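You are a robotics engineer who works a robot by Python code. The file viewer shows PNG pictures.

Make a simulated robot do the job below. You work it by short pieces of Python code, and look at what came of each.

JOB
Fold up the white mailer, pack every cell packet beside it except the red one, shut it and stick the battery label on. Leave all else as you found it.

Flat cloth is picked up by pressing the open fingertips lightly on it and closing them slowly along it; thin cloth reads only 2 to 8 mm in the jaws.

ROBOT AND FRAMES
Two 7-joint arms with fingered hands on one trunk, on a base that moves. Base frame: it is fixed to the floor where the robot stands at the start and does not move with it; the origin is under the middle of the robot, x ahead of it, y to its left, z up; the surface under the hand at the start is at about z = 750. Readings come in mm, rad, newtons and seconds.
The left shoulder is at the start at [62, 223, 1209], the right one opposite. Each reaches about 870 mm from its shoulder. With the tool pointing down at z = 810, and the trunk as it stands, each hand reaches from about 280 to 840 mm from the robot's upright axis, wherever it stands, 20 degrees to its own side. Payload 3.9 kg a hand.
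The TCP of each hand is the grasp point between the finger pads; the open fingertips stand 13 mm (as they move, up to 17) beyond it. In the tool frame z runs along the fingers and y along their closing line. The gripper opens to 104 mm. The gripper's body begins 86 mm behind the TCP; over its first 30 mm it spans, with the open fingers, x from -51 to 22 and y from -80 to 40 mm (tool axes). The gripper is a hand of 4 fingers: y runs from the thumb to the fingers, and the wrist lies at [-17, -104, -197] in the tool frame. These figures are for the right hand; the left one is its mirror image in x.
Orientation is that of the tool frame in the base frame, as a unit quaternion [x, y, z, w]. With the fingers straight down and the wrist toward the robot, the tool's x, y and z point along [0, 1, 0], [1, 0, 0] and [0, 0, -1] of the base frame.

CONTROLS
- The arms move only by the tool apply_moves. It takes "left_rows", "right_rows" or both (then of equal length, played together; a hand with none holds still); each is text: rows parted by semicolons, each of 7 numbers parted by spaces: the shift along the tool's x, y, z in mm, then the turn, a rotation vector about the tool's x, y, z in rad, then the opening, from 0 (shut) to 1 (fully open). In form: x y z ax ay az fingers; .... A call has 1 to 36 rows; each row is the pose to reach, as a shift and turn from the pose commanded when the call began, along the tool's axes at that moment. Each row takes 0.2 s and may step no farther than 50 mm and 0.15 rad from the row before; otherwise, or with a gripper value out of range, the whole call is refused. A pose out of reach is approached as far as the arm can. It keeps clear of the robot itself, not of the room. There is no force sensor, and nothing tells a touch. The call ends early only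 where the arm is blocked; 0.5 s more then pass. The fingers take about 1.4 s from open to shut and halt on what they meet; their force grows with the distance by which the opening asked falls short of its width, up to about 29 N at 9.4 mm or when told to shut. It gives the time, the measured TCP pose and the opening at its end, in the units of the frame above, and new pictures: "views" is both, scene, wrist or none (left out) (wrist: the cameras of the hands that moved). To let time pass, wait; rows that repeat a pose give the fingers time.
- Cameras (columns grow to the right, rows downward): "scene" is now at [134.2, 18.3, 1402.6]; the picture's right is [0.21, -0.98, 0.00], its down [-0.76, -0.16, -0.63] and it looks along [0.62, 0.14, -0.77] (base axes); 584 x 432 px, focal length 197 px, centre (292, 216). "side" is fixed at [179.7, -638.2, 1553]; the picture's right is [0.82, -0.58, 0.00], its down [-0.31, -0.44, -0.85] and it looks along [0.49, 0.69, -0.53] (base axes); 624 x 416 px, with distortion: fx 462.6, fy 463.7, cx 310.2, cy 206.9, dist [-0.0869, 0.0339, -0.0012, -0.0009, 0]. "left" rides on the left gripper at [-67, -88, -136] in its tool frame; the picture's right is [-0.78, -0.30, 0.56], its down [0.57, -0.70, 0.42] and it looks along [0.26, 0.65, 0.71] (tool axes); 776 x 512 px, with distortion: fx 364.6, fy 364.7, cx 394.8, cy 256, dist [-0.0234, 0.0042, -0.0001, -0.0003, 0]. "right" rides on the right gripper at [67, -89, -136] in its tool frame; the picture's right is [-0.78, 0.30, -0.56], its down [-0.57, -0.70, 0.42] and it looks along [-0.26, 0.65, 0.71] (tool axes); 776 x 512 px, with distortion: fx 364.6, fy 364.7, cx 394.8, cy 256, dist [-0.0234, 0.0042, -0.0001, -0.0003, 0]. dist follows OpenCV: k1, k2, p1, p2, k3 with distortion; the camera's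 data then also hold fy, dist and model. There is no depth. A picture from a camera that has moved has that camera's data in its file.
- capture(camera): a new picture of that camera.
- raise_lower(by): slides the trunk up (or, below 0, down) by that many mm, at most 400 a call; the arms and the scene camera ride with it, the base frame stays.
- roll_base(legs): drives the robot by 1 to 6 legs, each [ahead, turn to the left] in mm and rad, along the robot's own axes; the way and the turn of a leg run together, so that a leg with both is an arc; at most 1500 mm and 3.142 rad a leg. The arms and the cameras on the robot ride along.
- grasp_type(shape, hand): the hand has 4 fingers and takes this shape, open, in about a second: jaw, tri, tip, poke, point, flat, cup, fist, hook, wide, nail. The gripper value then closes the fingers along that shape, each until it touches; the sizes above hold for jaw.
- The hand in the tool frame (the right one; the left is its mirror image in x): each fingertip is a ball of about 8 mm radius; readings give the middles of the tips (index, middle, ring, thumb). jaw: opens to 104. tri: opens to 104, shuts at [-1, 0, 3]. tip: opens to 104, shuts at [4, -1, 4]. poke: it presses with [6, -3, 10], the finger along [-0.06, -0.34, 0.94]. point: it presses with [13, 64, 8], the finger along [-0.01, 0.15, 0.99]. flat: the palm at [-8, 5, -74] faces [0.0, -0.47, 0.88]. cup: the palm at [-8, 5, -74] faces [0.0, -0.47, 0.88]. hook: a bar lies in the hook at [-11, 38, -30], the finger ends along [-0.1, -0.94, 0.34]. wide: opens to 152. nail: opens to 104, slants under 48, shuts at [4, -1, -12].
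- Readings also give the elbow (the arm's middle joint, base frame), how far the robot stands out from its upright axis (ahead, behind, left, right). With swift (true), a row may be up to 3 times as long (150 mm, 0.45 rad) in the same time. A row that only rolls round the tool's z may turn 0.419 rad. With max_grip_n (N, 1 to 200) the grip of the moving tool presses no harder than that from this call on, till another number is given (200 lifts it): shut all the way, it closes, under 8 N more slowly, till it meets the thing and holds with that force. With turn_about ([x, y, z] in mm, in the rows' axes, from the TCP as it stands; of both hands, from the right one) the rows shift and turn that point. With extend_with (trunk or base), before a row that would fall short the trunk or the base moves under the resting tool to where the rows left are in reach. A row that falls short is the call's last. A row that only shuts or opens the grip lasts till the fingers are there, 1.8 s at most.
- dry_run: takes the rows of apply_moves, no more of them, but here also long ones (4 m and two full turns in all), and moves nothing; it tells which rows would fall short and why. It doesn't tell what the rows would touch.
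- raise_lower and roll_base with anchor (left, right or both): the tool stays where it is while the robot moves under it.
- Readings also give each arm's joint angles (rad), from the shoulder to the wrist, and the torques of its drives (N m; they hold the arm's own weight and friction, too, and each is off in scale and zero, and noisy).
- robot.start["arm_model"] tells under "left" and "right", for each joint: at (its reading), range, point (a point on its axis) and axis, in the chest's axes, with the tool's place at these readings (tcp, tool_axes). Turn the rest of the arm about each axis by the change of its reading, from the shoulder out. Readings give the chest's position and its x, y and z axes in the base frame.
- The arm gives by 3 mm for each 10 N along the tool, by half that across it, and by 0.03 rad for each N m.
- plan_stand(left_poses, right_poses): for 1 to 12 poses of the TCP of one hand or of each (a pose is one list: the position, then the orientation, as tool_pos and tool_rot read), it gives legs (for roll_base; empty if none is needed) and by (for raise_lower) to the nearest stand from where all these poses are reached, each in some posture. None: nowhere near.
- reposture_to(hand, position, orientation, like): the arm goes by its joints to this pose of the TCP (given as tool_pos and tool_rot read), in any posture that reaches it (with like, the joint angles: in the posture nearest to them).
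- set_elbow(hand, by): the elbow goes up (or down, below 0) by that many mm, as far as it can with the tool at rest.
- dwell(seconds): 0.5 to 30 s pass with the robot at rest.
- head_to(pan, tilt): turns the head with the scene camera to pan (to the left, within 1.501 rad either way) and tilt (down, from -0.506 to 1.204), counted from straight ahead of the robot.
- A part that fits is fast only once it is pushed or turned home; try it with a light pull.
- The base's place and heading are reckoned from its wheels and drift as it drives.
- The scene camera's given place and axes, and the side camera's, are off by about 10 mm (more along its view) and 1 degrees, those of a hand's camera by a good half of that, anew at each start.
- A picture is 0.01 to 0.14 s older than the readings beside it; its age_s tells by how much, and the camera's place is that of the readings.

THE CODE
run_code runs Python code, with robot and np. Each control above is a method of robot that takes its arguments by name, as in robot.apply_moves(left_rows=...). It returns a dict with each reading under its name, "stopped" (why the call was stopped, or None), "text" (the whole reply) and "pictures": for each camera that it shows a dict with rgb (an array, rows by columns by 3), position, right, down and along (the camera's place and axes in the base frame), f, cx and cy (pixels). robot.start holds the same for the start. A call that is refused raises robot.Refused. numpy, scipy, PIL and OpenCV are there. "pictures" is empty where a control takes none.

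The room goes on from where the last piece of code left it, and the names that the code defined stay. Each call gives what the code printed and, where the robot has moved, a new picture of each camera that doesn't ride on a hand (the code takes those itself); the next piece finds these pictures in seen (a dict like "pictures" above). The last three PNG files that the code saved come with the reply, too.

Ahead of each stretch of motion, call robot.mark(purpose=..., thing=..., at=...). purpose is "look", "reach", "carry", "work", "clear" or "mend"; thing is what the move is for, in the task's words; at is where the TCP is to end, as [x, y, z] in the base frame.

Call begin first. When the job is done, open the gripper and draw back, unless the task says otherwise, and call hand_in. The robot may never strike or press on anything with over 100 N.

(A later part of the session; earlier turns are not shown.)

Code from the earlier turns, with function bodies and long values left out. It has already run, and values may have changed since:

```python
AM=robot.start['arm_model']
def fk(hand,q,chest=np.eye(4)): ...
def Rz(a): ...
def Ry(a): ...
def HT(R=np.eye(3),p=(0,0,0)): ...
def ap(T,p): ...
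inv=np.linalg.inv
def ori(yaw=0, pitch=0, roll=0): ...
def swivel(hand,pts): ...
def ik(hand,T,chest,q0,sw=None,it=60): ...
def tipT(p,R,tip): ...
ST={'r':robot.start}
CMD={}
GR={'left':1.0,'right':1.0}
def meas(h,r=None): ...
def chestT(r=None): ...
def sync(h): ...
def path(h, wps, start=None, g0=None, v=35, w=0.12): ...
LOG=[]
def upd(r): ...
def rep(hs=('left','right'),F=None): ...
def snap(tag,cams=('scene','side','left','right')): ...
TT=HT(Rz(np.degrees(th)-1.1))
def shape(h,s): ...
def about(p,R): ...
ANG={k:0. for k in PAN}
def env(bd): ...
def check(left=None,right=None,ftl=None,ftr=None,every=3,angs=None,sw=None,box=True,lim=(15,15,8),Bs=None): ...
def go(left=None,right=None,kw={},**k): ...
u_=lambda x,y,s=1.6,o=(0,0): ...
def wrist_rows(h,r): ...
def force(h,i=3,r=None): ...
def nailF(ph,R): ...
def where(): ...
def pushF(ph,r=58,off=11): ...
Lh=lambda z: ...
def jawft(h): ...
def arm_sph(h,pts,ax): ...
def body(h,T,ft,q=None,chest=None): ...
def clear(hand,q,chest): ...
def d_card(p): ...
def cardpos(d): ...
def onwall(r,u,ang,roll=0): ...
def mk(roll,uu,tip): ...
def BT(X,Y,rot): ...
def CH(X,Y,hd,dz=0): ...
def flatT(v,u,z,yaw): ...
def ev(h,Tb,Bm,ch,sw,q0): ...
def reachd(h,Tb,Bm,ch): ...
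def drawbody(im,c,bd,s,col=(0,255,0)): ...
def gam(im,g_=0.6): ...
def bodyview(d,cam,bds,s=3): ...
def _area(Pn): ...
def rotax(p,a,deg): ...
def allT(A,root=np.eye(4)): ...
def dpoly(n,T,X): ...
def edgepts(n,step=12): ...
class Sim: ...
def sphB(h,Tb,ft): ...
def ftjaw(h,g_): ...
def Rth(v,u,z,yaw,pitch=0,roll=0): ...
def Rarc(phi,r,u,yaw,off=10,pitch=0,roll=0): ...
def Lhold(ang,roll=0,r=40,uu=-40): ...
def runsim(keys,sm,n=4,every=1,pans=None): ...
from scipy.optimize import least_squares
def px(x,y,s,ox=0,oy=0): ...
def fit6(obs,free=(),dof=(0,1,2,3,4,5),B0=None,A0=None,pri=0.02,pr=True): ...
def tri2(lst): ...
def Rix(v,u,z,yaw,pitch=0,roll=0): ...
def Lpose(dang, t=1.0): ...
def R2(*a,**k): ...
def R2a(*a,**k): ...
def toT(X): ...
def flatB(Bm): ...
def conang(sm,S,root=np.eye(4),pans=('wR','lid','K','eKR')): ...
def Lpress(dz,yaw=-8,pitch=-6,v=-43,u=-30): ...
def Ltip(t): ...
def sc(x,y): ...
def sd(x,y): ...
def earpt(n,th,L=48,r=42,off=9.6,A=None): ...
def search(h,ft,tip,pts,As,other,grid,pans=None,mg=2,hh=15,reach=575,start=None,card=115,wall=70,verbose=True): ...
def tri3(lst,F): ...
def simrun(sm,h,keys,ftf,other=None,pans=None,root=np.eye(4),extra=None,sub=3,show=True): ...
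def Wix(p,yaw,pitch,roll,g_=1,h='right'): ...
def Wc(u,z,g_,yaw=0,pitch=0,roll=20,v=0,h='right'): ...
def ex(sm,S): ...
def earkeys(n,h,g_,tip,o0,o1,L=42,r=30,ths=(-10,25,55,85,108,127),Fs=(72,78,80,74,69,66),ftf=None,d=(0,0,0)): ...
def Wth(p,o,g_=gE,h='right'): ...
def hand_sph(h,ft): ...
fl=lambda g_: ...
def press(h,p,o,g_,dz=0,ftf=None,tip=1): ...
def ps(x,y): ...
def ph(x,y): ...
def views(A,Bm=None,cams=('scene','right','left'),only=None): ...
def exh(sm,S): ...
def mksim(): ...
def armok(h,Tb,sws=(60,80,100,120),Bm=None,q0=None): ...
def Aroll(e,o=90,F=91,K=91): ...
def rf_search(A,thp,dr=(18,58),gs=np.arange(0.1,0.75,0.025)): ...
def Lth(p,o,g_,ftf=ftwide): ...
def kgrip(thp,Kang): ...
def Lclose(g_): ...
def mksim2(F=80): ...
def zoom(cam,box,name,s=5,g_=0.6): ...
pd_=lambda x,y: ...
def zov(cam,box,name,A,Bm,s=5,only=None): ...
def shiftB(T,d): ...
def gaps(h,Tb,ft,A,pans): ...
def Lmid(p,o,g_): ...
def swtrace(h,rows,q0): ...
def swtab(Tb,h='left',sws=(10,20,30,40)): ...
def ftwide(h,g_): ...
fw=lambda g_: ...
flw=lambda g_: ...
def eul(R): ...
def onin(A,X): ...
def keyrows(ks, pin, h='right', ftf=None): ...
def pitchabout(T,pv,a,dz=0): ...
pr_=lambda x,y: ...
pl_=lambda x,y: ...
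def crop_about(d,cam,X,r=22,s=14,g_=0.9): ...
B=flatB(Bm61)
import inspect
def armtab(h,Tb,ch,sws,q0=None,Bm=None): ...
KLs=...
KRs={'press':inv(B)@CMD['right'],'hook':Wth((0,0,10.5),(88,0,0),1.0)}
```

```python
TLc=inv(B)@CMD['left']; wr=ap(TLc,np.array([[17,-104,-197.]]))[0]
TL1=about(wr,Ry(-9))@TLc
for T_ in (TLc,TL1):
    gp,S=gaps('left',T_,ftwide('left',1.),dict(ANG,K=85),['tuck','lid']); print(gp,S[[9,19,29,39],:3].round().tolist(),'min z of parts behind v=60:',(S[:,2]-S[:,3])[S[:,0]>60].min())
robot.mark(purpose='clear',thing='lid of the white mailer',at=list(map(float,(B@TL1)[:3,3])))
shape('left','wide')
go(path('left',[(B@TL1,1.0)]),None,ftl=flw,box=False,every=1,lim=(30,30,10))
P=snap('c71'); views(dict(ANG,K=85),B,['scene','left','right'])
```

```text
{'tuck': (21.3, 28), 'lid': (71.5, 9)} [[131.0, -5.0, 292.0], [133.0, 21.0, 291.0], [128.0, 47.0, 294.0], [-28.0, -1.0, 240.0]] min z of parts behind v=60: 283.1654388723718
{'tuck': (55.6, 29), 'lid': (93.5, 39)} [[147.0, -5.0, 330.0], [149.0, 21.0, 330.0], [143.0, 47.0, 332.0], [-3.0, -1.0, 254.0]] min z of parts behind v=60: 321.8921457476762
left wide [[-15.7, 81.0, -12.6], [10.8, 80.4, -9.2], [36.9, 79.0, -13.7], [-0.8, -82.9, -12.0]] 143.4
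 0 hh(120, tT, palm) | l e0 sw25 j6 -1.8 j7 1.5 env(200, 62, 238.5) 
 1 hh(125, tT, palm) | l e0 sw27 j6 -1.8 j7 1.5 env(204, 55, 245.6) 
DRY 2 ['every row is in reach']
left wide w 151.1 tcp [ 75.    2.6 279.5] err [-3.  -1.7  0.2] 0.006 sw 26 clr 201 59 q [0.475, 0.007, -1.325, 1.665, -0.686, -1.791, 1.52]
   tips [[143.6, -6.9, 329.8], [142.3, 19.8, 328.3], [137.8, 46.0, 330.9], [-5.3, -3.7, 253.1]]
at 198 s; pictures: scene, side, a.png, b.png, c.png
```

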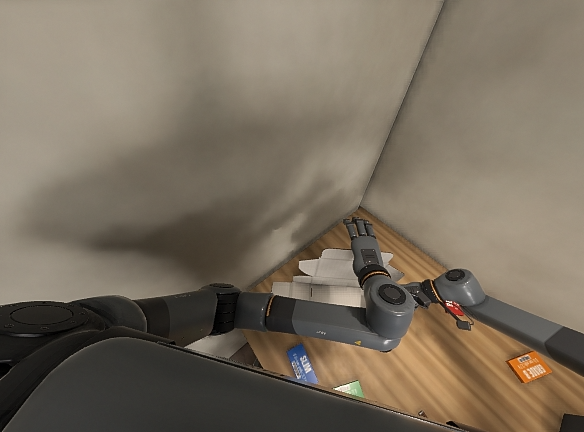

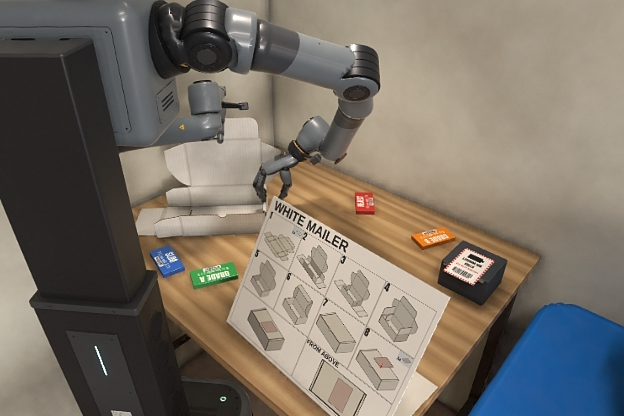

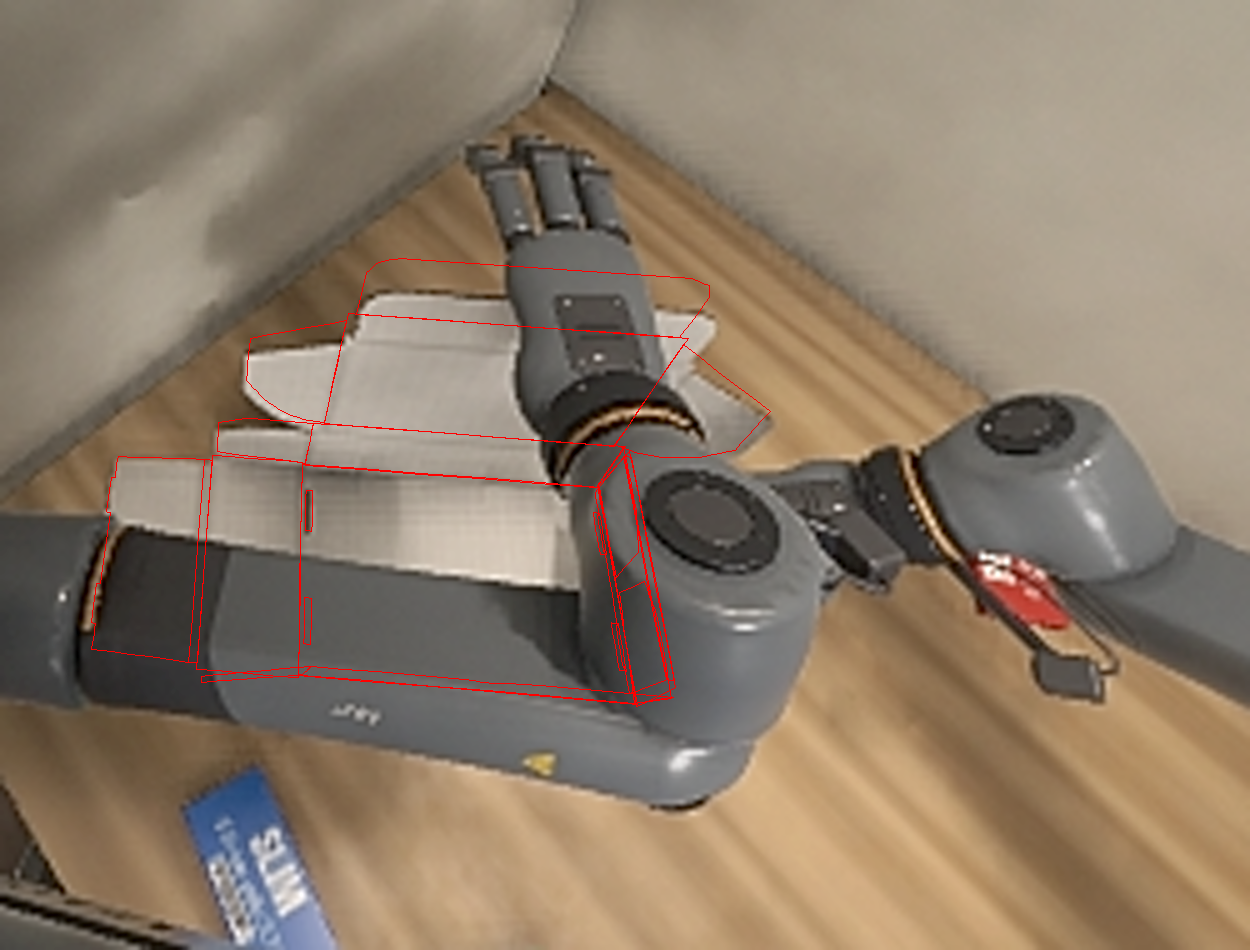

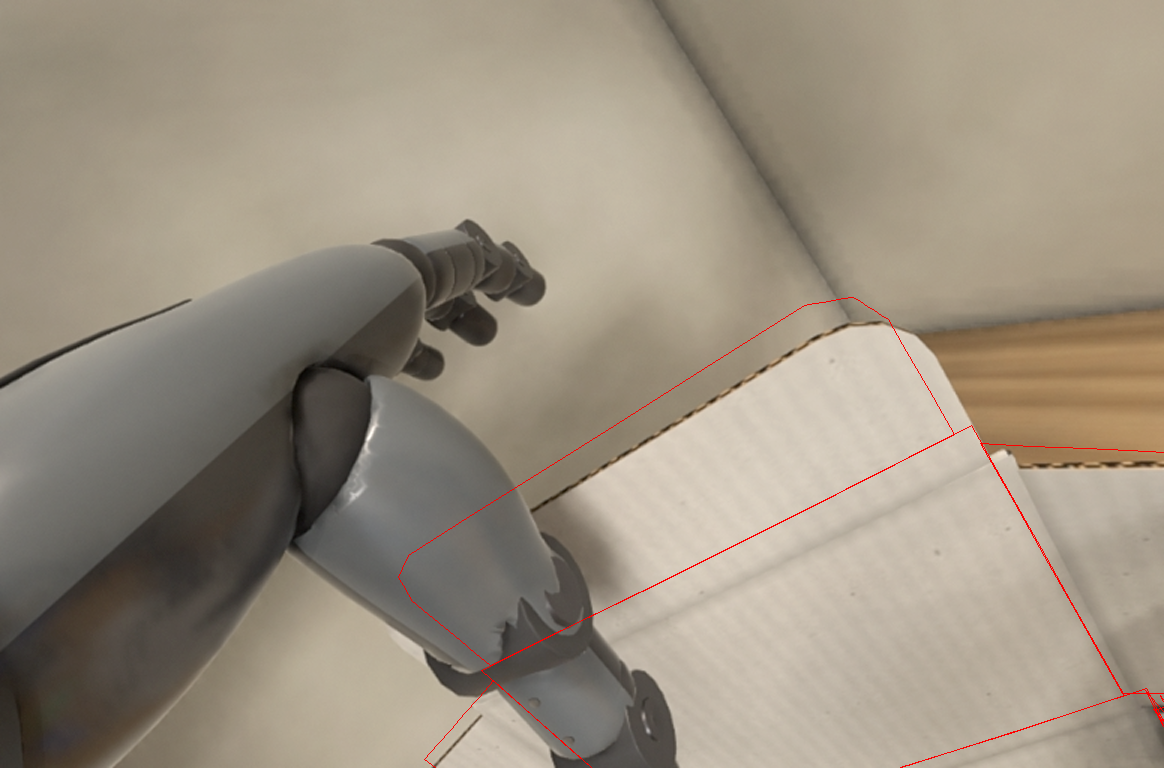

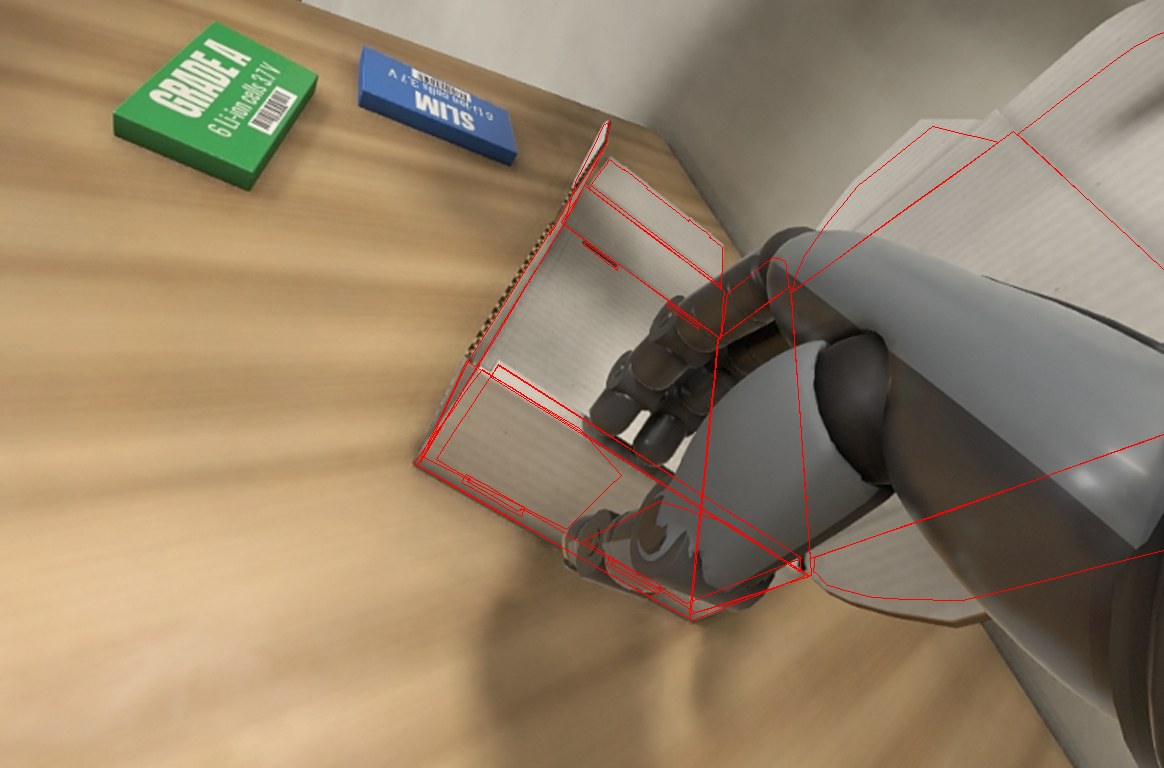

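```python
robot.mark(purpose='reach',thing='left ears of the white mailer',at=list(map(float,ap(B,np.array([[-33,21,280.]]))[0])))
CR0=CMD['right'].copy(); MR0=meas('right')
r=upd(robot.roll_base(legs=[[-110,0]],anchor='right'))
print(r['stopped'],r['robot x, y, heading'],r['chest position'])
print([l for l in r['text'].split('\n') if 'fingertips' not in l][:6])
print('right moved',inv(B)[:3,:3]@(meas('right')[:3,3]-MR0[:3,3]))
sync('left'); rep()
P=snap('c72'); views(dict(ANG,K=90),B,['scene','left','right'])
```

```text
None [214.5, 132.2, 0.85] [215.8, 128.3, 1380.2]
['clock: 200.9', 'left_tool_pos: [602.0, 383.2, 1080.3]', 'left_tool_rot: [0.237, 0.943, 0.226, 0.065]', 'left_gripper_width: 151.1', 'left_shape: wide', 'left_joint angles: [0.475, 0.007, -1.325, 1.665, -0.686, -1.791, 1.52]']
right moved [ 1.6 -2.1  1.3]
left wide w 151.1 tcp [-30.6  16.4 279.3] err [-0.1 -0.2 -0.8] 0.002 sw 26 clr 153 124 q [0.475, 0.007, -1.325, 1.665, -0.686, -1.791, 1.52]
   tips [[38.0, 6.5, 329.6], [36.8, 33.3, 328.1], [32.4, 59.5, 330.8], [-110.9, 10.4, 252.9]]
right wide w 29.3 tcp [ -22.  -137.6   85.1] err [ 1.1 -2.7  9.8] 0.015 sw 99 clr 151 401 q [0.693, 1.002, -1.372, 0.984, -0.695, 1.122, 1.042]
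   tips [[-30.9, -114.8, 84.4], [-10.5, -113.6, 82.7], [9.2, -115.7, 84.8], [-23.7, -161.0, 79.4]]
at 201 s; pictures: scene, side, a.png, b.png, c.png
```

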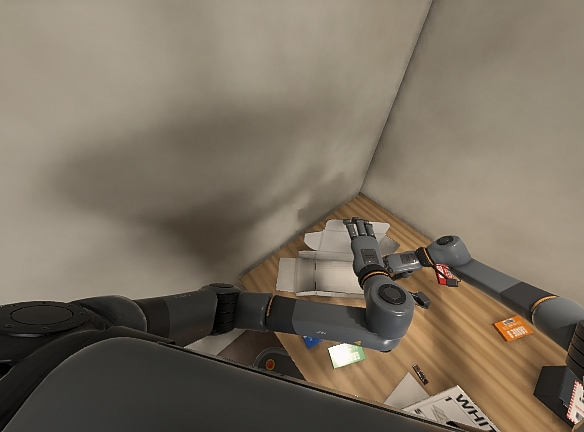

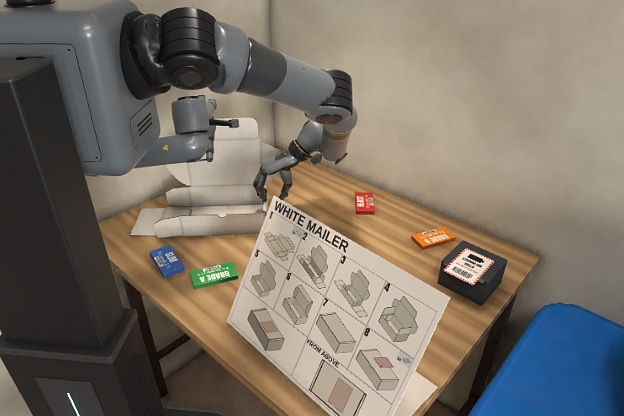

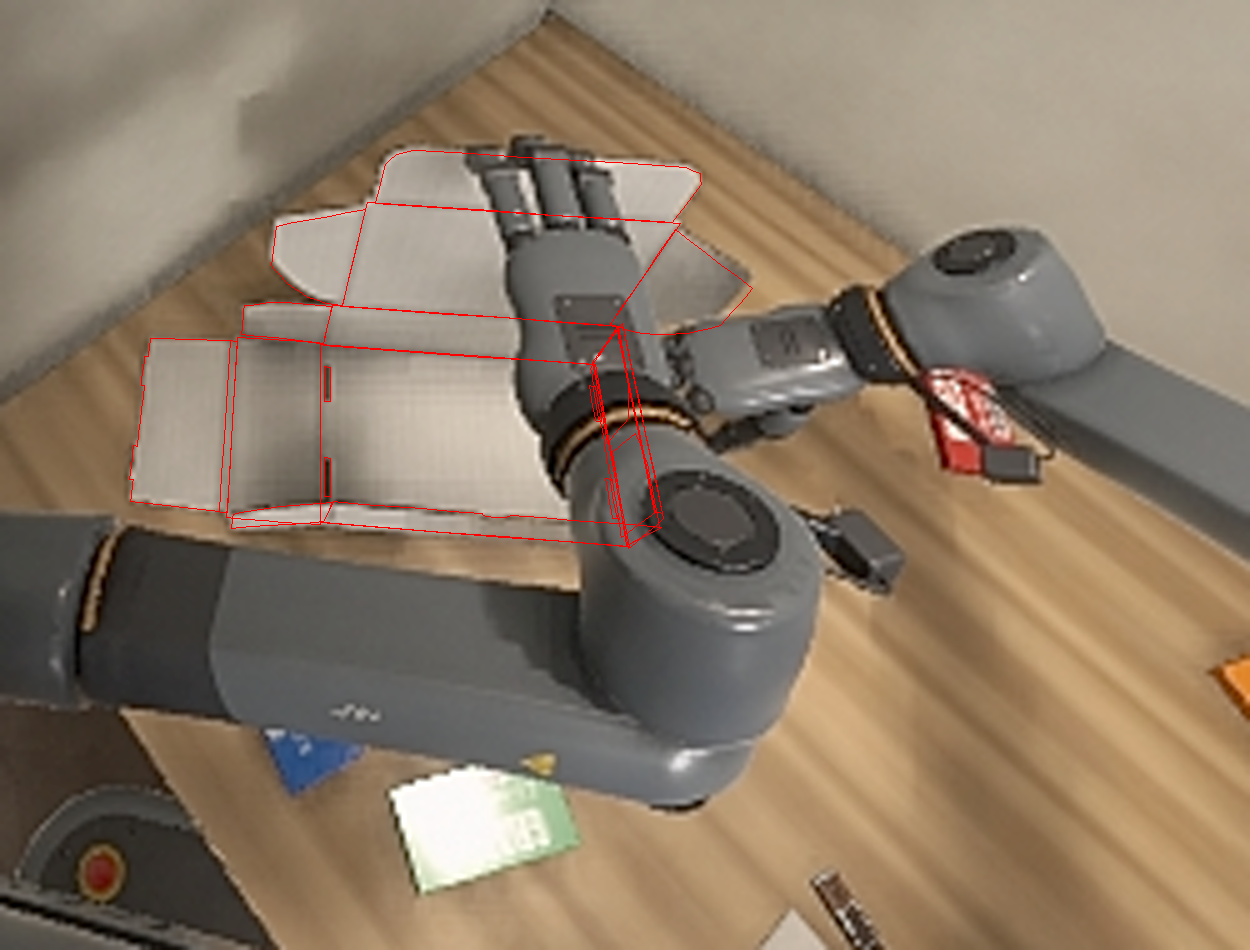

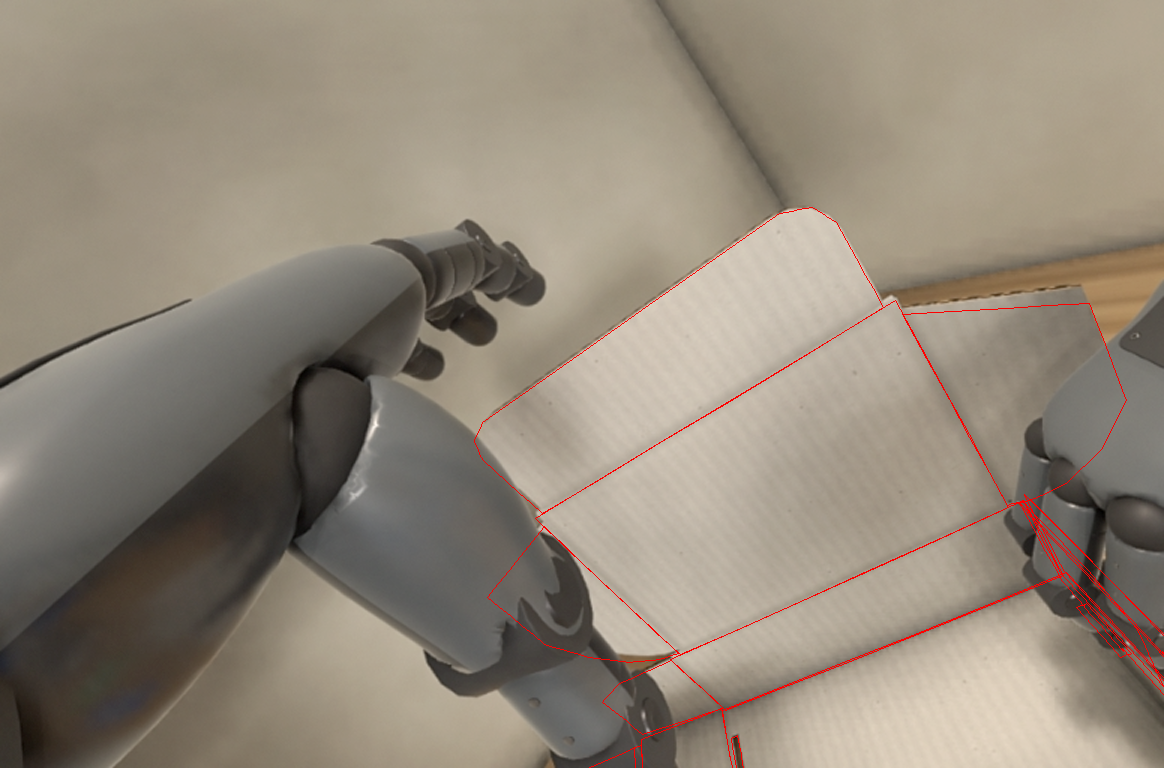

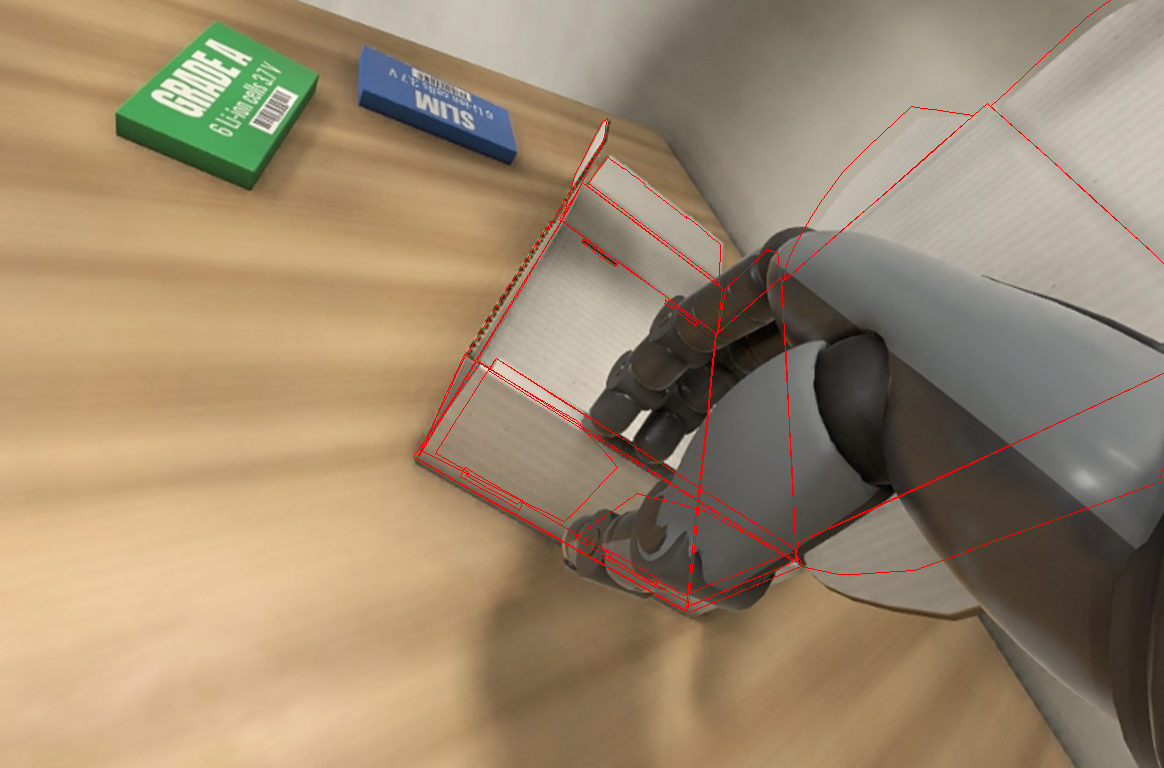

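```python
print(ST['r']['right_fingertips'])
try: print(force('right'))
except Exception as e: print(e)
ANG.update(K=90,wR=26,wL=4)
def two(pth,pix,pitch_extra=0,roll=0,h='left',ftf=None):
    # pose & opening that put the thumb tip at pth and the index tip at pix
    ftf=ftf or ftwide; pth=np.array(pth,float); pix=np.array(pix,float); D=np.linalg.norm(pix-pth)
    gs=np.linspace(0,1,101); sp=[np.linalg.norm(ftf(h,x)[0]-ftf(h,x)[3]) for x in gs]; g_=float(np.interp(D,sp,gs)); f=ftf(h,g_)
    s=least_squares(lambda x:(ori(x[0],x[1],roll)@(f[0]-f[3]))/np.linalg.norm(f[0]-f[3])-(pix-pth)/D,[0,0])
    return tuple(pth),(s.x[0],s.x[1],roll),g_
def earP(n,th,L=46,z=50,W=None):
    A=dict(ANG); 
    if W is not None: A[n[1]]=W
    return earpt(n,th,L=L,r=z-1.25,off=9.3,A=A)[0]
ksA=[((-111,10.4,253),(4.4,27,0),1.,0),((-114,150,125),(8,22,-5),1.,6),((-110,166,52),(8,20,-5),1.,3),((-80,164,50),(8,17,-5),1.,2),((-72,162,51),(7,0,-5),1.,3)]
for th in (25,45,65,85,105,120,131):
    W=88 if th<100 else 85
    p,o,g_=two(earP('eFL',max(th,30),W=W),earP('eKL',th,W=W+2),roll=-5); ksA.append((p,o,g_,2 if th<70 else 1)); print(th,np.round(p),np.round(o),round(g_,2))
def simkeys(ks,pin,h,ftf): return [(tipT(p,ori(*o),ftf(h,g_)[pin]),g_,n) for p,o,g_,n in ks]
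sm=Sim(ANG,{'eFL':-8,'eKL':-3,'wL':4},['eFL','eKL','wL'])
rows=simrun(sm,'left',simkeys(ksA,3,'left',ftwide),ftwide,pans=['eFL','eKL','wL','lid','tuck','F','K','oL'])
```

```text
[[9.2, 22.4, 3.9], [-11.3, 23.8, 4.5], [-30.8, 22.4, 1.1], [0.9, -23.9, 3.0]]
[ 7.9 -3.2 -2.9]
25 [-62. 160.  51.] [ 6.  0. -5.] 0.72
45 [-51. 155.  52.] [ 6. -0. -5.] 0.55
65 [-39. 143.  52.] [ 7. -0. -5.] 0.39
85 [-32. 129.  52.] [ 9. -1. -5.] 0.3
105 [-33. 113.  55.] [ 8. -1. -5.] 0.31
120 [-35. 101.  54.] [ 8. -1. -5.] 0.34
131 [-39.  92.  54.] [ 8. -0. -5.] 0.39
1 g1.00 ix [ 39.  32. 305.] th [-112.   34.  232.] low223 eFL=-8 eKL=-3 wL=4 |  
2 g1.00 ix [ 39.  58. 282.] th [-112.   57.  210.] low202 eFL=-8 eKL=-3 wL=4 |  
3 g1.00 ix [ 40.  84. 259.] th [-113.   80.  189.] low180 eFL=-8 eKL=-3 wL=4 |  
4 g1.00 ix [ 40. 110. 235.] th [-113.  103.  168.] low159 eFL=-8 eKL=-3 wL=4 |  
5 g1.00 ix [ 40. 135. 212.] th [-114.  127.  146.] low138 eFL=-8 eKL=-3 wL=4 |  
6 g1.00 ix [ 41. 161. 189.] th [-114.  150.  125.] low116 eFL=-8 eKL=-3 wL=4 |  
7 g1.00 ix [ 43. 167. 162.] th [-113.  155.  101.] low92 eFL=-8 eKL=-3 wL=4 |  
8 g1.00 ix [ 45. 172. 136.] th [-111.  161.   76.] low68 eFL=-8 eKL=-3 wL=4 |  
9 g1.00 ix [ 47. 177. 110.] th [-110.  166.   52.] low44 eFL=-8 eKL=-3 wL=4 |  
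10 g1.00 ix [ 63. 176. 105.] th [-95. 165.  51.] low42 eFL=6 eKL=-3 wL=4 | eFL<36@(-146,166,-10) 0.2N 
11 g1.00 ix [ 80. 175. 100.] th [-80. 164.  50.] low42 eFL=24 eKL=-3 wL=4 | eFL<36@(-143,165,-11) 0.3N 
12 g1.00 ix [ 86. 172.  84.] th [-78. 163.  50.] low42 eFL=28 eKL=-3 wL=4 | eFL<36@(-142,165,-11) 0.3N 
13 g1.00 ix [ 91. 170.  68.] th [-75. 163.  51.] low42 eFL=33 eKL=-3 wL=4 | eFL<36@(-141,166,-11) 0.3N 
14 g1.00 ix [ 96. 167.  52.] th [-72. 162.  51.] low40 eFL=39 eKL=-3 wL=4 | eFL<35@(-147,173,-6) 0.6N 
15 g0.86 ix [ 80. 164.  49.] th [-67. 161.  49.] low38 eFL=41 eKL=9 wL=4 | eFL<36@(-140,168,-11) 0.3N; eKL<6@(140,164,-10) 0.1N 
16 g0.72 ix [ 64. 161.  51.] th [-62. 160.  51.] low41 eFL=42 eKL=26 wL=4 | eFL<36@(-144,168,-10) 0.4N; eKL<6@(142,163,-10) 0.3N 
17 g0.64 ix [ 57. 158.  50.] th [-57. 157.  51.] low40 eFL=47 eKL=35 wL=4 | eFL<36@(-143,167,-10) 0.4N; eKL<9@(124,161,-9) 0.3N 
18 g0.55 ix [ 50. 155.  51.] th [-51. 155.  52.] low41 eFL=52 eKL=45 wL=4 | eFL<36@(-144,167,-10) 0.4N; eKL<9@(124,162,-9) 0.4N 
19 g0.47 ix [ 44. 149.  51.] th [-45. 149.  52.] low41 eFL=60 eKL=55 wL=4 | eFL<36@(-144,166,-11) 0.4N; eKL<9@(124,161,-9) 0.4N 
20 g0.39 ix [ 38. 143.  51.] th [-39. 143.  52.] low41 eFL=68 eKL=65 wL=4 | eFL<36@(-143,165,-11) 0.5N; eKL<9@(124,162,-9) 0.5N 
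21 g0.30 ix [ 30. 129.  51.] th [-32. 129.  52.] low41 eFL=87 eKL=85 wL=4 | eFL<36@(-143,163,-11) 0.6N; eKL<9@(124,162,-9) 0.5N 
22 g0.31 ix [ 31. 113.  53.] th [-33. 113.  55.] low43 eFL=106 eKL=108 wL=4 | eFL<36@(-145,161,-11) 0.7N; eKL<6@(142,150,-10) 0.9N 
23 g0.34 ix [ 34. 101.  53.] th [-35. 101.  54.] low43 eFL=121 eKL=127 wL=4 | eFL<37@(-137,162,-11) 0.7N; eKL<6@(142,150,-10) 1.0N 
24 g0.39 ix [37. 92. 53.] th [-39.  92.  54.] low43 eFL=131 eKL=140 wL=4 | eFL<37@(-137,162,-11) 0.7N; eKL<6@(143,152,-10) 1.0N
at 201 s; pictures: none, as the robot has not moved
```

```python
sync('right'); print(GR)
GR['right']=0.2; GR['left']=1.0
RR=path('right',[(shiftB(CMD['right'],(0,-1.5,-3.5)),0.2),(shiftB(CMD['right'],(0,-1.5,-7)),0.2)])
ksA=[((-111,10.4,253),(4.4,27,0),1.,0),((-114,140,140),(8,22,-5),1.,5),((-111,164,75),(8,20,-5),1.,2),((-108,166,52),(8,20,-5),1.,1)]
LL=keyrows(ksA,3,'left',ftwide)
robot.mark(purpose='reach',thing='left ears of the white mailer',at=list(map(float,LL[-1][0][:3,3])))
go(LL,RR,ftl=flw,ftr=fw,box=True,every=2,lim=(30,45,10))
P=snap('c73'); views(ANG,B,['scene','left','right'])
```

```text
{'left': 1.0, 'right': 0.2}
 1 hh(186, tT, i0) | l e0 sw26 j6 -1.7 j7 1.6 env(178, 95, 199.3) {} | r e0 sw99 j6 1.1 j7 1.0 env(145, 211, 62.4) {eFR: (-3.4, iT), oR: (-7.2, mT), sR: (-8.9, mT), iR: (-4.1, m2)}
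 3 hh(210, cam, palm) | l e0 sw27 j6 -1.6 j7 1.7 env(213, 69, 154.1) {} | r e0 sw99 j6 1.1 j7 1.0 env(145, 211, 62.4) {eFR: (-3.4, iT), oR: (-7.2, mT), sR: (-8.9, mT), iR: (-4.1, m2)}
 5 hh(218, cam, palm) | l e0 sw30 j6 -1.5 j7 1.9 env(243, 54, 99.0) {} | r e0 sw99 j6 1.1 j7 1.0 env(145, 211, 62.4) {eFR: (-3.4, iT), oR: (-7.2, mT), sR: (-8.9, mT), iR: (-4.1, m2)}
 7 hh(210, cam, i1) | l e0 sw33 j6 -1.4 j7 2.0 env(254, 55, 43.5) {eFL: (2.6, t2)} | r e0 sw99 j6 1.1 j7 1.0 env(145, 211, 62.4) {eFR: (-3.4, iT), oR: (-7.2, mT), sR: (-8.9, mT), iR: (-4.1, m2)}
DRY 8 ['every row is in reach']
left wide w 151.2 tcp [-24.7 178.5  64.7] err [ 0.7  0.7 -2.5] 0.004 sw 32 clr 278 57 q [0.206, 0.463, -1.361, 1.595, -0.724, -1.356, 1.988]
   tips [[49.7, 177.2, 107.0], [46.5, 203.6, 103.5], [40.6, 229.6, 104.6], [-107.9, 165.0, 50.3]]
right wide w 29.2 tcp [ -20.7 -137.1   84. ] err [-0.7  2.9  7.5] 0.020 sw 99 clr 150 402 q [0.688, 0.997, -1.365, 0.972, -0.684, 1.133, 1.019]
   tips [[-29.7, -114.3, 83.5], [-9.4, -114.7, 82.8], [10.4, -115.0, 84.2], [-22.1, -160.4, 78.0]]
at 204 s; pictures: scene, side, a.png, b.png, c.png
```

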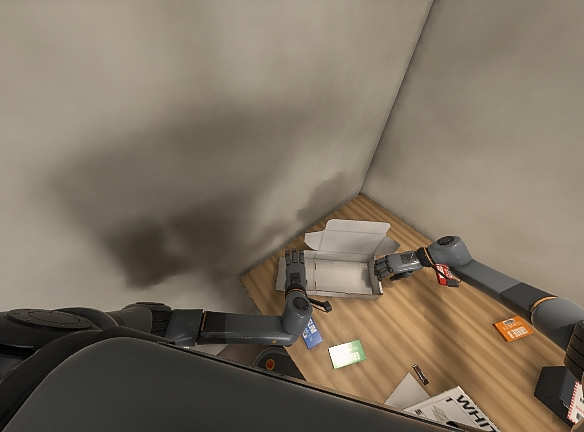

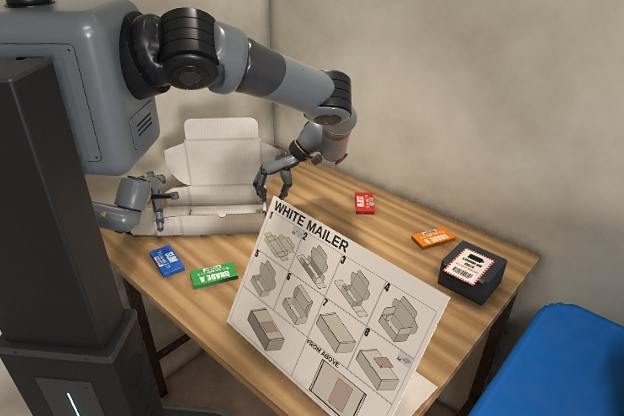

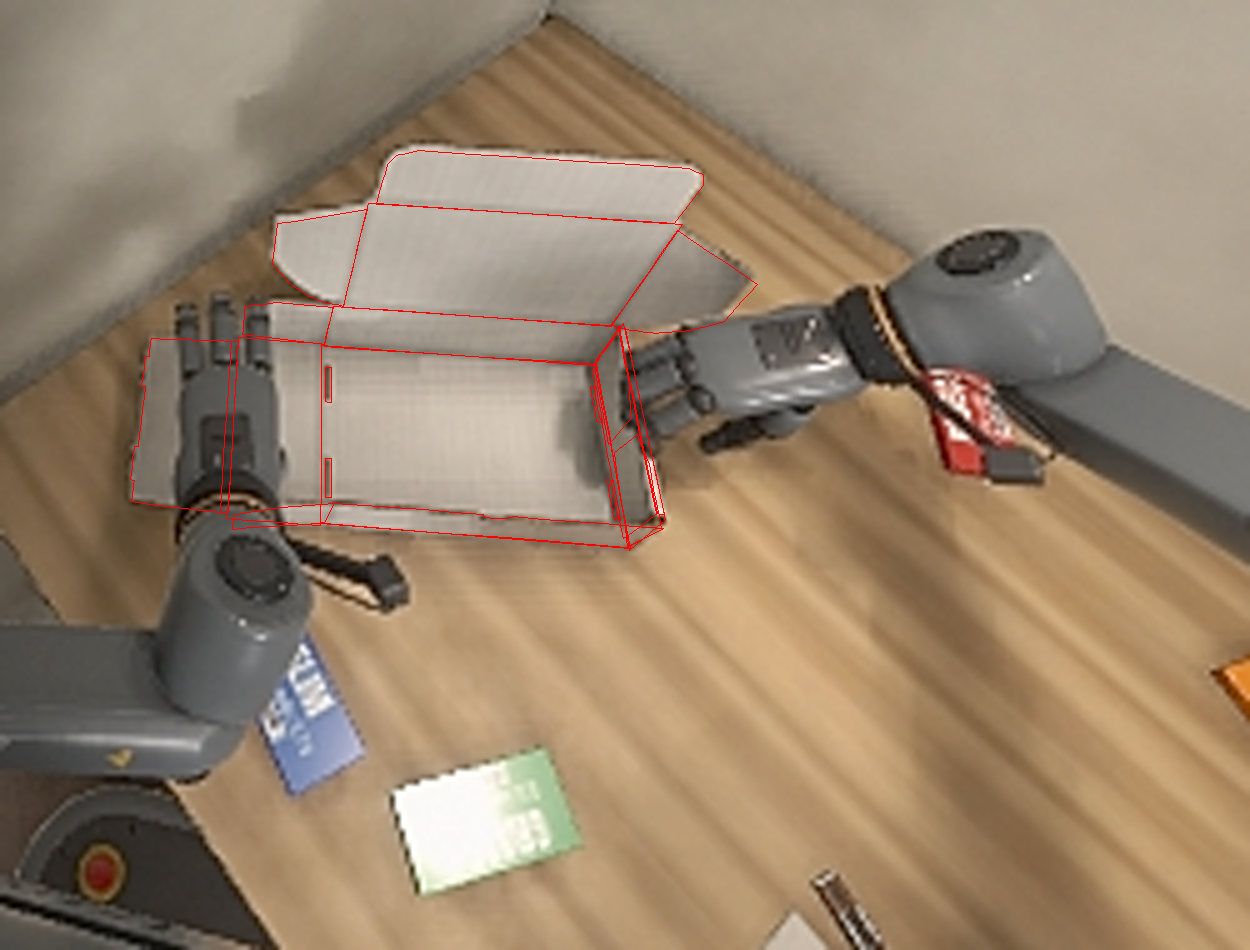

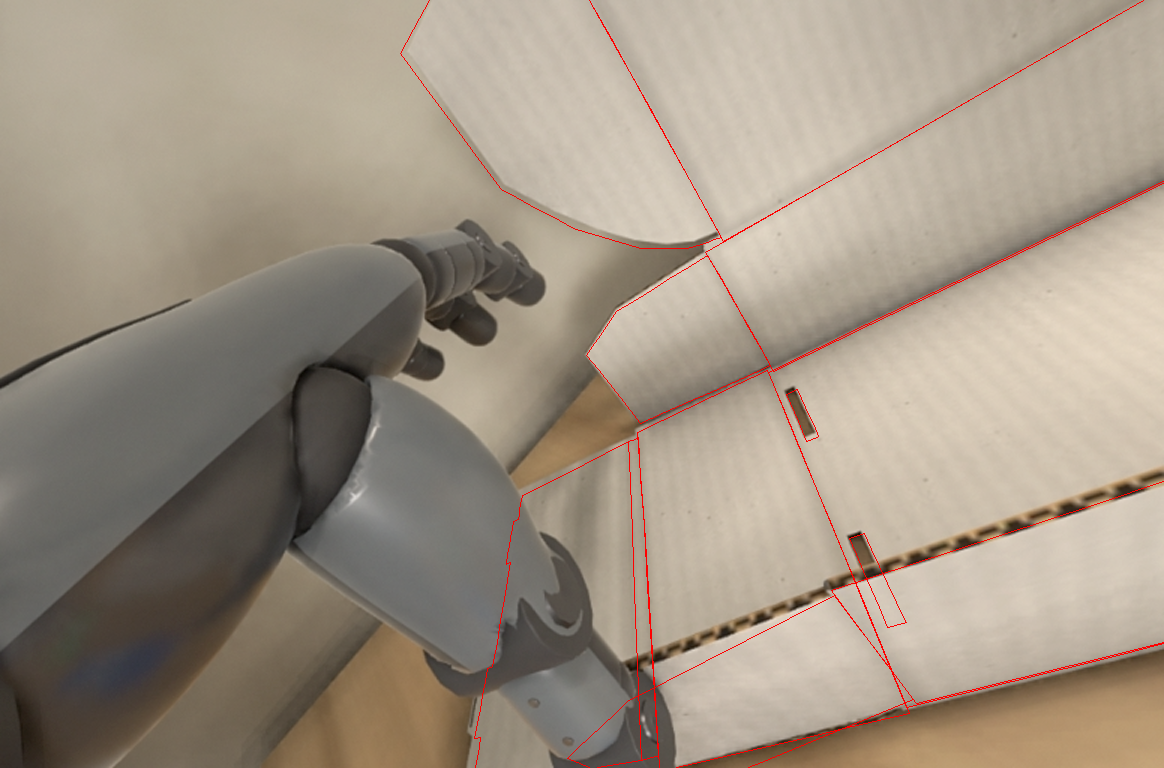

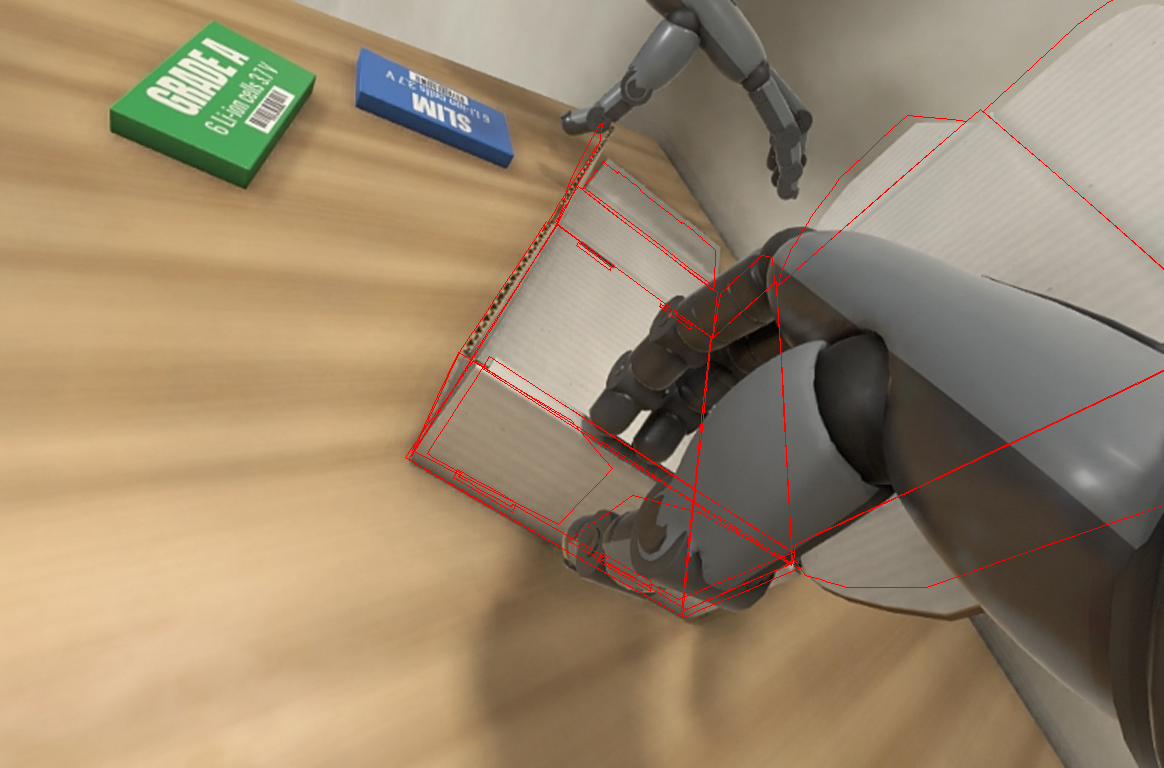

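```python
ksA=[((-108,166,52),(8,20,-5),1.,0),((-80,163,50),(8,17,-5),1.,2),((-72,161,51),(7,0,-5),1.,3)]
for th,tk in ((25,25),(45,45),(65,65),(85,84),(105,100),(120,113),(131,123)):
    W=88 if th<100 else 85
    p,o,g_=two(earP('eFL',max(th,30),W=W),earP('eKL',tk,W=W+3),roll=-5); ksA.append((p,o,g_,2 if th<70 else 1))
for F_,K_ in ((84,88),(90,92)):
    sm=Sim(dict(ANG,F=F_,K=K_),{'eFL':-8,'eKL':-3,'wL':4},['eFL','eKL','wL'])
    rows=simrun(sm,'left',simkeys(ksA,3,'left',ftwide),ftwide,pans=['eFL','eKL','wL','lid','tuck','F','K','oL'])
LL=keyrows(ksA,3,'left',ftwide)
print(swtrace('left',LL,ST['r']['left_joint angles'])[0])
check(LL,None,ftl=flw,ftr=fw,box=False,every=3,lim=(30,45,10))
```

```text
1 g1.00 ix [ 64. 176. 105.] th [-94. 164.  51.] low42 eFL=7 eKL=-3 wL=4 | eFL<36@(-146,165,-10) 0.2N 
2 g1.00 ix [ 80. 174. 100.] th [-80. 163.  50.] low42 eFL=25 eKL=-3 wL=4 | eFL<36@(-143,164,-11) 0.3N 
3 g1.00 ix [ 86. 171.  84.] th [-78. 162.  50.] low42 eFL=29 eKL=-3 wL=4 | eFL<36@(-142,164,-11) 0.3N 
4 g1.00 ix [ 91. 169.  68.] th [-75. 162.  51.] low42 eFL=34 eKL=-3 wL=4 | eFL<36@(-141,165,-11) 0.3N 
5 g1.00 ix [ 96. 166.  52.] th [-72. 161.  51.] low40 eFL=40 eKL=-3 wL=4 | eFL<35@(-147,172,-7) 0.5N 
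6 g0.86 ix [ 80. 163.  49.] th [-67. 160.  49.] low38 eFL=41 eKL=13 wL=4 | eFL<36@(-140,167,-11) 0.3N; eKL<5@(147,165,-8) 0.2N 
7 g0.72 ix [ 64. 161.  51.] th [-62. 160.  51.] low40 eFL=42 eKL=30 wL=4 | eFL<36@(-144,168,-10) 0.4N; eKL<6@(141,164,-10) 0.3N 
8 g0.63 ix [ 56. 158.  50.] th [-57. 157.  51.] low40 eFL=47 eKL=38 wL=4 | eFL<36@(-143,167,-10) 0.4N; eKL<9@(123,162,-9) 0.3N 
9 g0.54 ix [ 49. 155.  50.] th [-51. 155.  52.] low40 eFL=52 eKL=47 wL=4 | eFL<36@(-144,167,-10) 0.4N; eKL<9@(123,163,-9) 0.4N 
10 g0.47 ix [ 43. 149.  50.] th [-45. 149.  52.] low40 eFL=60 eKL=57 wL=4 | eFL<36@(-144,166,-11) 0.4N; eKL<9@(122,163,-9) 0.4N 
11 g0.39 ix [ 37. 143.  50.] th [-39. 143.  52.] low40 eFL=68 eKL=66 wL=4 | eFL<36@(-143,165,-11) 0.5N; eKL<9@(122,164,-9) 0.4N 
12 g0.29 ix [ 30. 130.  50.] th [-32. 129.  52.] low40 eFL=87 eKL=84 wL=4 | eFL<36@(-143,163,-11) 0.6N; eKL<9@(122,164,-9) 0.5N 
13 g0.30 ix [ 30. 117.  52.] th [-33. 113.  55.] low43 eFL=107 eKL=100 wL=4 | eFL<36@(-145,161,-10) 0.7N; eKL<9@(124,162,-9) 0.6N 
14 g0.33 ix [ 31. 106.  52.] th [-35. 101.  54.] low43 eFL=121 eKL=115 wL=4 | eFL<37@(-137,162,-11) 0.7N; eKL<6@(140,153,-10) 0.8N 
15 g0.37 ix [34. 98. 52.] th [-39.  92.  54.] low42 eFL=131 eKL=126 wL=4 | eFL<37@(-137,162,-10) 0.7N; eKL<6@(140,154,-10) 0.9N 
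1 g1.00 ix [ 64. 176. 105.] th [-94. 164.  51.] low42 eFL=-1 eKL=-3 wL=4 | eFL<36@(-145,166,-10) 0.1N 
2 g1.00 ix [ 80. 174. 100.] th [-80. 163.  50.] low42 eFL=17 eKL=-3 wL=4 | eFL<36@(-144,163,-11) 0.3N 
3 g1.00 ix [ 86. 171.  84.] th [-78. 162.  50.] low42 eFL=21 eKL=-3 wL=4 | eFL<36@(-143,163,-11) 0.3N 
4 g1.00 ix [ 91. 169.  68.] th [-75. 162.  51.] low42 eFL=27 eKL=-3 wL=4 | eFL<36@(-143,163,-11) 0.3N 
5 g1.00 ix [ 96. 166.  52.] th [-72. 161.  51.] low40 eFL=33 eKL=-3 wL=4 | eFL<36@(-142,164,-11) 0.3N 
6 g0.86 ix [ 80. 163.  49.] th [-67. 160.  49.] low38 eFL=35 eKL=7 wL=4 | eFL<36@(-142,164,-11) 0.3N; eKL<6@(140,164,-10) 0.1N 
7 g0.72 ix [ 64. 161.  51.] th [-62. 160.  51.] low40 eFL=35 eKL=25 wL=4 | eFL<36@(-146,165,-10) 0.4N; eKL<6@(142,163,-10) 0.3N 
8 g0.63 ix [ 56. 158.  50.] th [-57. 157.  51.] low40 eFL=41 eKL=34 wL=4 | eFL<36@(-146,163,-10) 0.4N; eKL<9@(124,160,-9) 0.3N 
9 g0.54 ix [ 49. 155.  50.] th [-51. 155.  52.] low40 eFL=46 eKL=44 wL=4 | eFL<37@(-139,162,-11) 0.4N; eKL<9@(125,161,-9) 0.4N 
10 g0.47 ix [ 43. 149.  50.] th [-45. 149.  52.] low40 eFL=56 eKL=54 wL=4 | eFL<37@(-139,160,-11) 0.4N; eKL<9@(125,160,-9) 0.4N 
11 g0.39 ix [ 37. 143.  50.] th [-39. 143.  52.] low40 eFL=65 eKL=64 wL=4 | eFL<37@(-139,159,-11) 0.5N; eKL<9@(125,161,-9) 0.5N 
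12 g0.29 ix [ 30. 130.  50.] th [-32. 129.  52.] low40 eFL=86 eKL=84 wL=4 | eFL<37@(-140,157,-11) 0.6N; eKL<9@(125,161,-9) 0.5N 
13 g0.30 ix [ 30. 117.  52.] th [-33. 113.  55.] low43 eFL=109 eKL=101 wL=4 | eFL<37@(-142,155,-10) 0.8N; eKL<6@(143,148,-10) 0.8N 
14 g0.33 ix [ 31. 106.  52.] th [-35. 101.  54.] low43 eFL=126 eKL=118 wL=4 | eFL<37@(-142,155,-10) 0.8N; eKL<6@(143,148,-10) 1.0N 
15 g0.37 ix [34. 98. 52.] th [-39.  92.  54.] low42 eFL=137 eKL=131 wL=4 | eFL<37@(-141,156,-10) 0.9N; eKL<6@(143,149,-10) 1.0N 
[(34, 0, 283, 53), (36, 0, 291, 50), (37, 0, 298, 47), (39, 0, 306, 44), (40, 0, 314, 41), (40, 0, 312, 39), (39, 0, 310, 38), (39, 0, 307, 40), (38, 0, 304, 41), (38, 0, 298, 45), (37, 0, 293, 48), (35, 0, 279, 58), (32, 0, 262, 71), (31, 0, 251, 78), (31, 0, 246, 81)]
 2 hh(190, cam, i1) | l e0 sw37 j6 -1.2 j7 1.9 env(289, 47, 41.8) 
BAD  3 hh(187, cam, i1) | l e0 sw39 j6 -1.2 j7 1.8 env(301, 44, 42.2) 
BAD  5 hh(190, cam, i1) | l e0 sw40 j6 -1.2 j7 1.7 env(309, 39, 40.4) 
BAD  8 hh(188, cam, i0) | l e0 sw38 j6 -1.2 j7 1.7 env(299, 41, 40.4) 
11 hh(160, cam, i0) | l e0 sw35 j6 -1.3 j7 1.7 env(279, 58, 40.2) 
14 hh(126, cam, palm) | l e0 sw31 j6 -1.4 j7 1.8 env(246, 81, 42.4)
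at 204 s; pictures: none, as the robot has not moved
```

```python
robot.mark(purpose='work',thing='left ears of the white mailer',at=list(map(float,LL[-1][0][:3,3])))
upd(robot.set_elbow(hand='left',by=-45)); rep(['left'])
print(swtrace('left',LL,ST['r']['left_joint angles'])[0])
go(LL[:11],None,ftl=flw,ftr=fw,box=False,every=0,lim=(30,60,10))
P=snap('c74'); views(dict(ANG,eFL=66,eKL=65),B,['scene','left','right'])
```

```text
left wide w 151.2 tcp [-25.  178.2  64.7] err [ 0.4  0.5 -2.5] 0.001 sw 10 clr 266 136 q [-0.082, 0.302, -1.049, 1.553, -0.986, -1.14, 1.787]
   tips [[49.4, 176.7, 107.1], [46.3, 203.1, 103.6], [40.5, 229.1, 104.6], [-108.2, 165.1, 50.3]]
[(11, 0, 271, 133), (13, 0, 278, 130), (13, 0, 284, 130), (14, 0, 289, 129), (15, 0, 295, 126), (14, 0, 293, 127), (14, 0, 290, 128), (13, 0, 287, 129), (13, 0, 284, 131), (12, 0, 279, 134), (11, 0, 274, 137), (9, 0, 261, 145), (7, 0, 246, 155), (6, 0, 236, 160), (6, 0, 230, 161)]
BAD  4 hh(185, cam, i1) | l e0 sw15 j6 -1.1 j7 1.4 env(295, 59, 40.5) 
NOT RUN
at 205 s; pictures: scene, side, a.png, b.png, c.png
```

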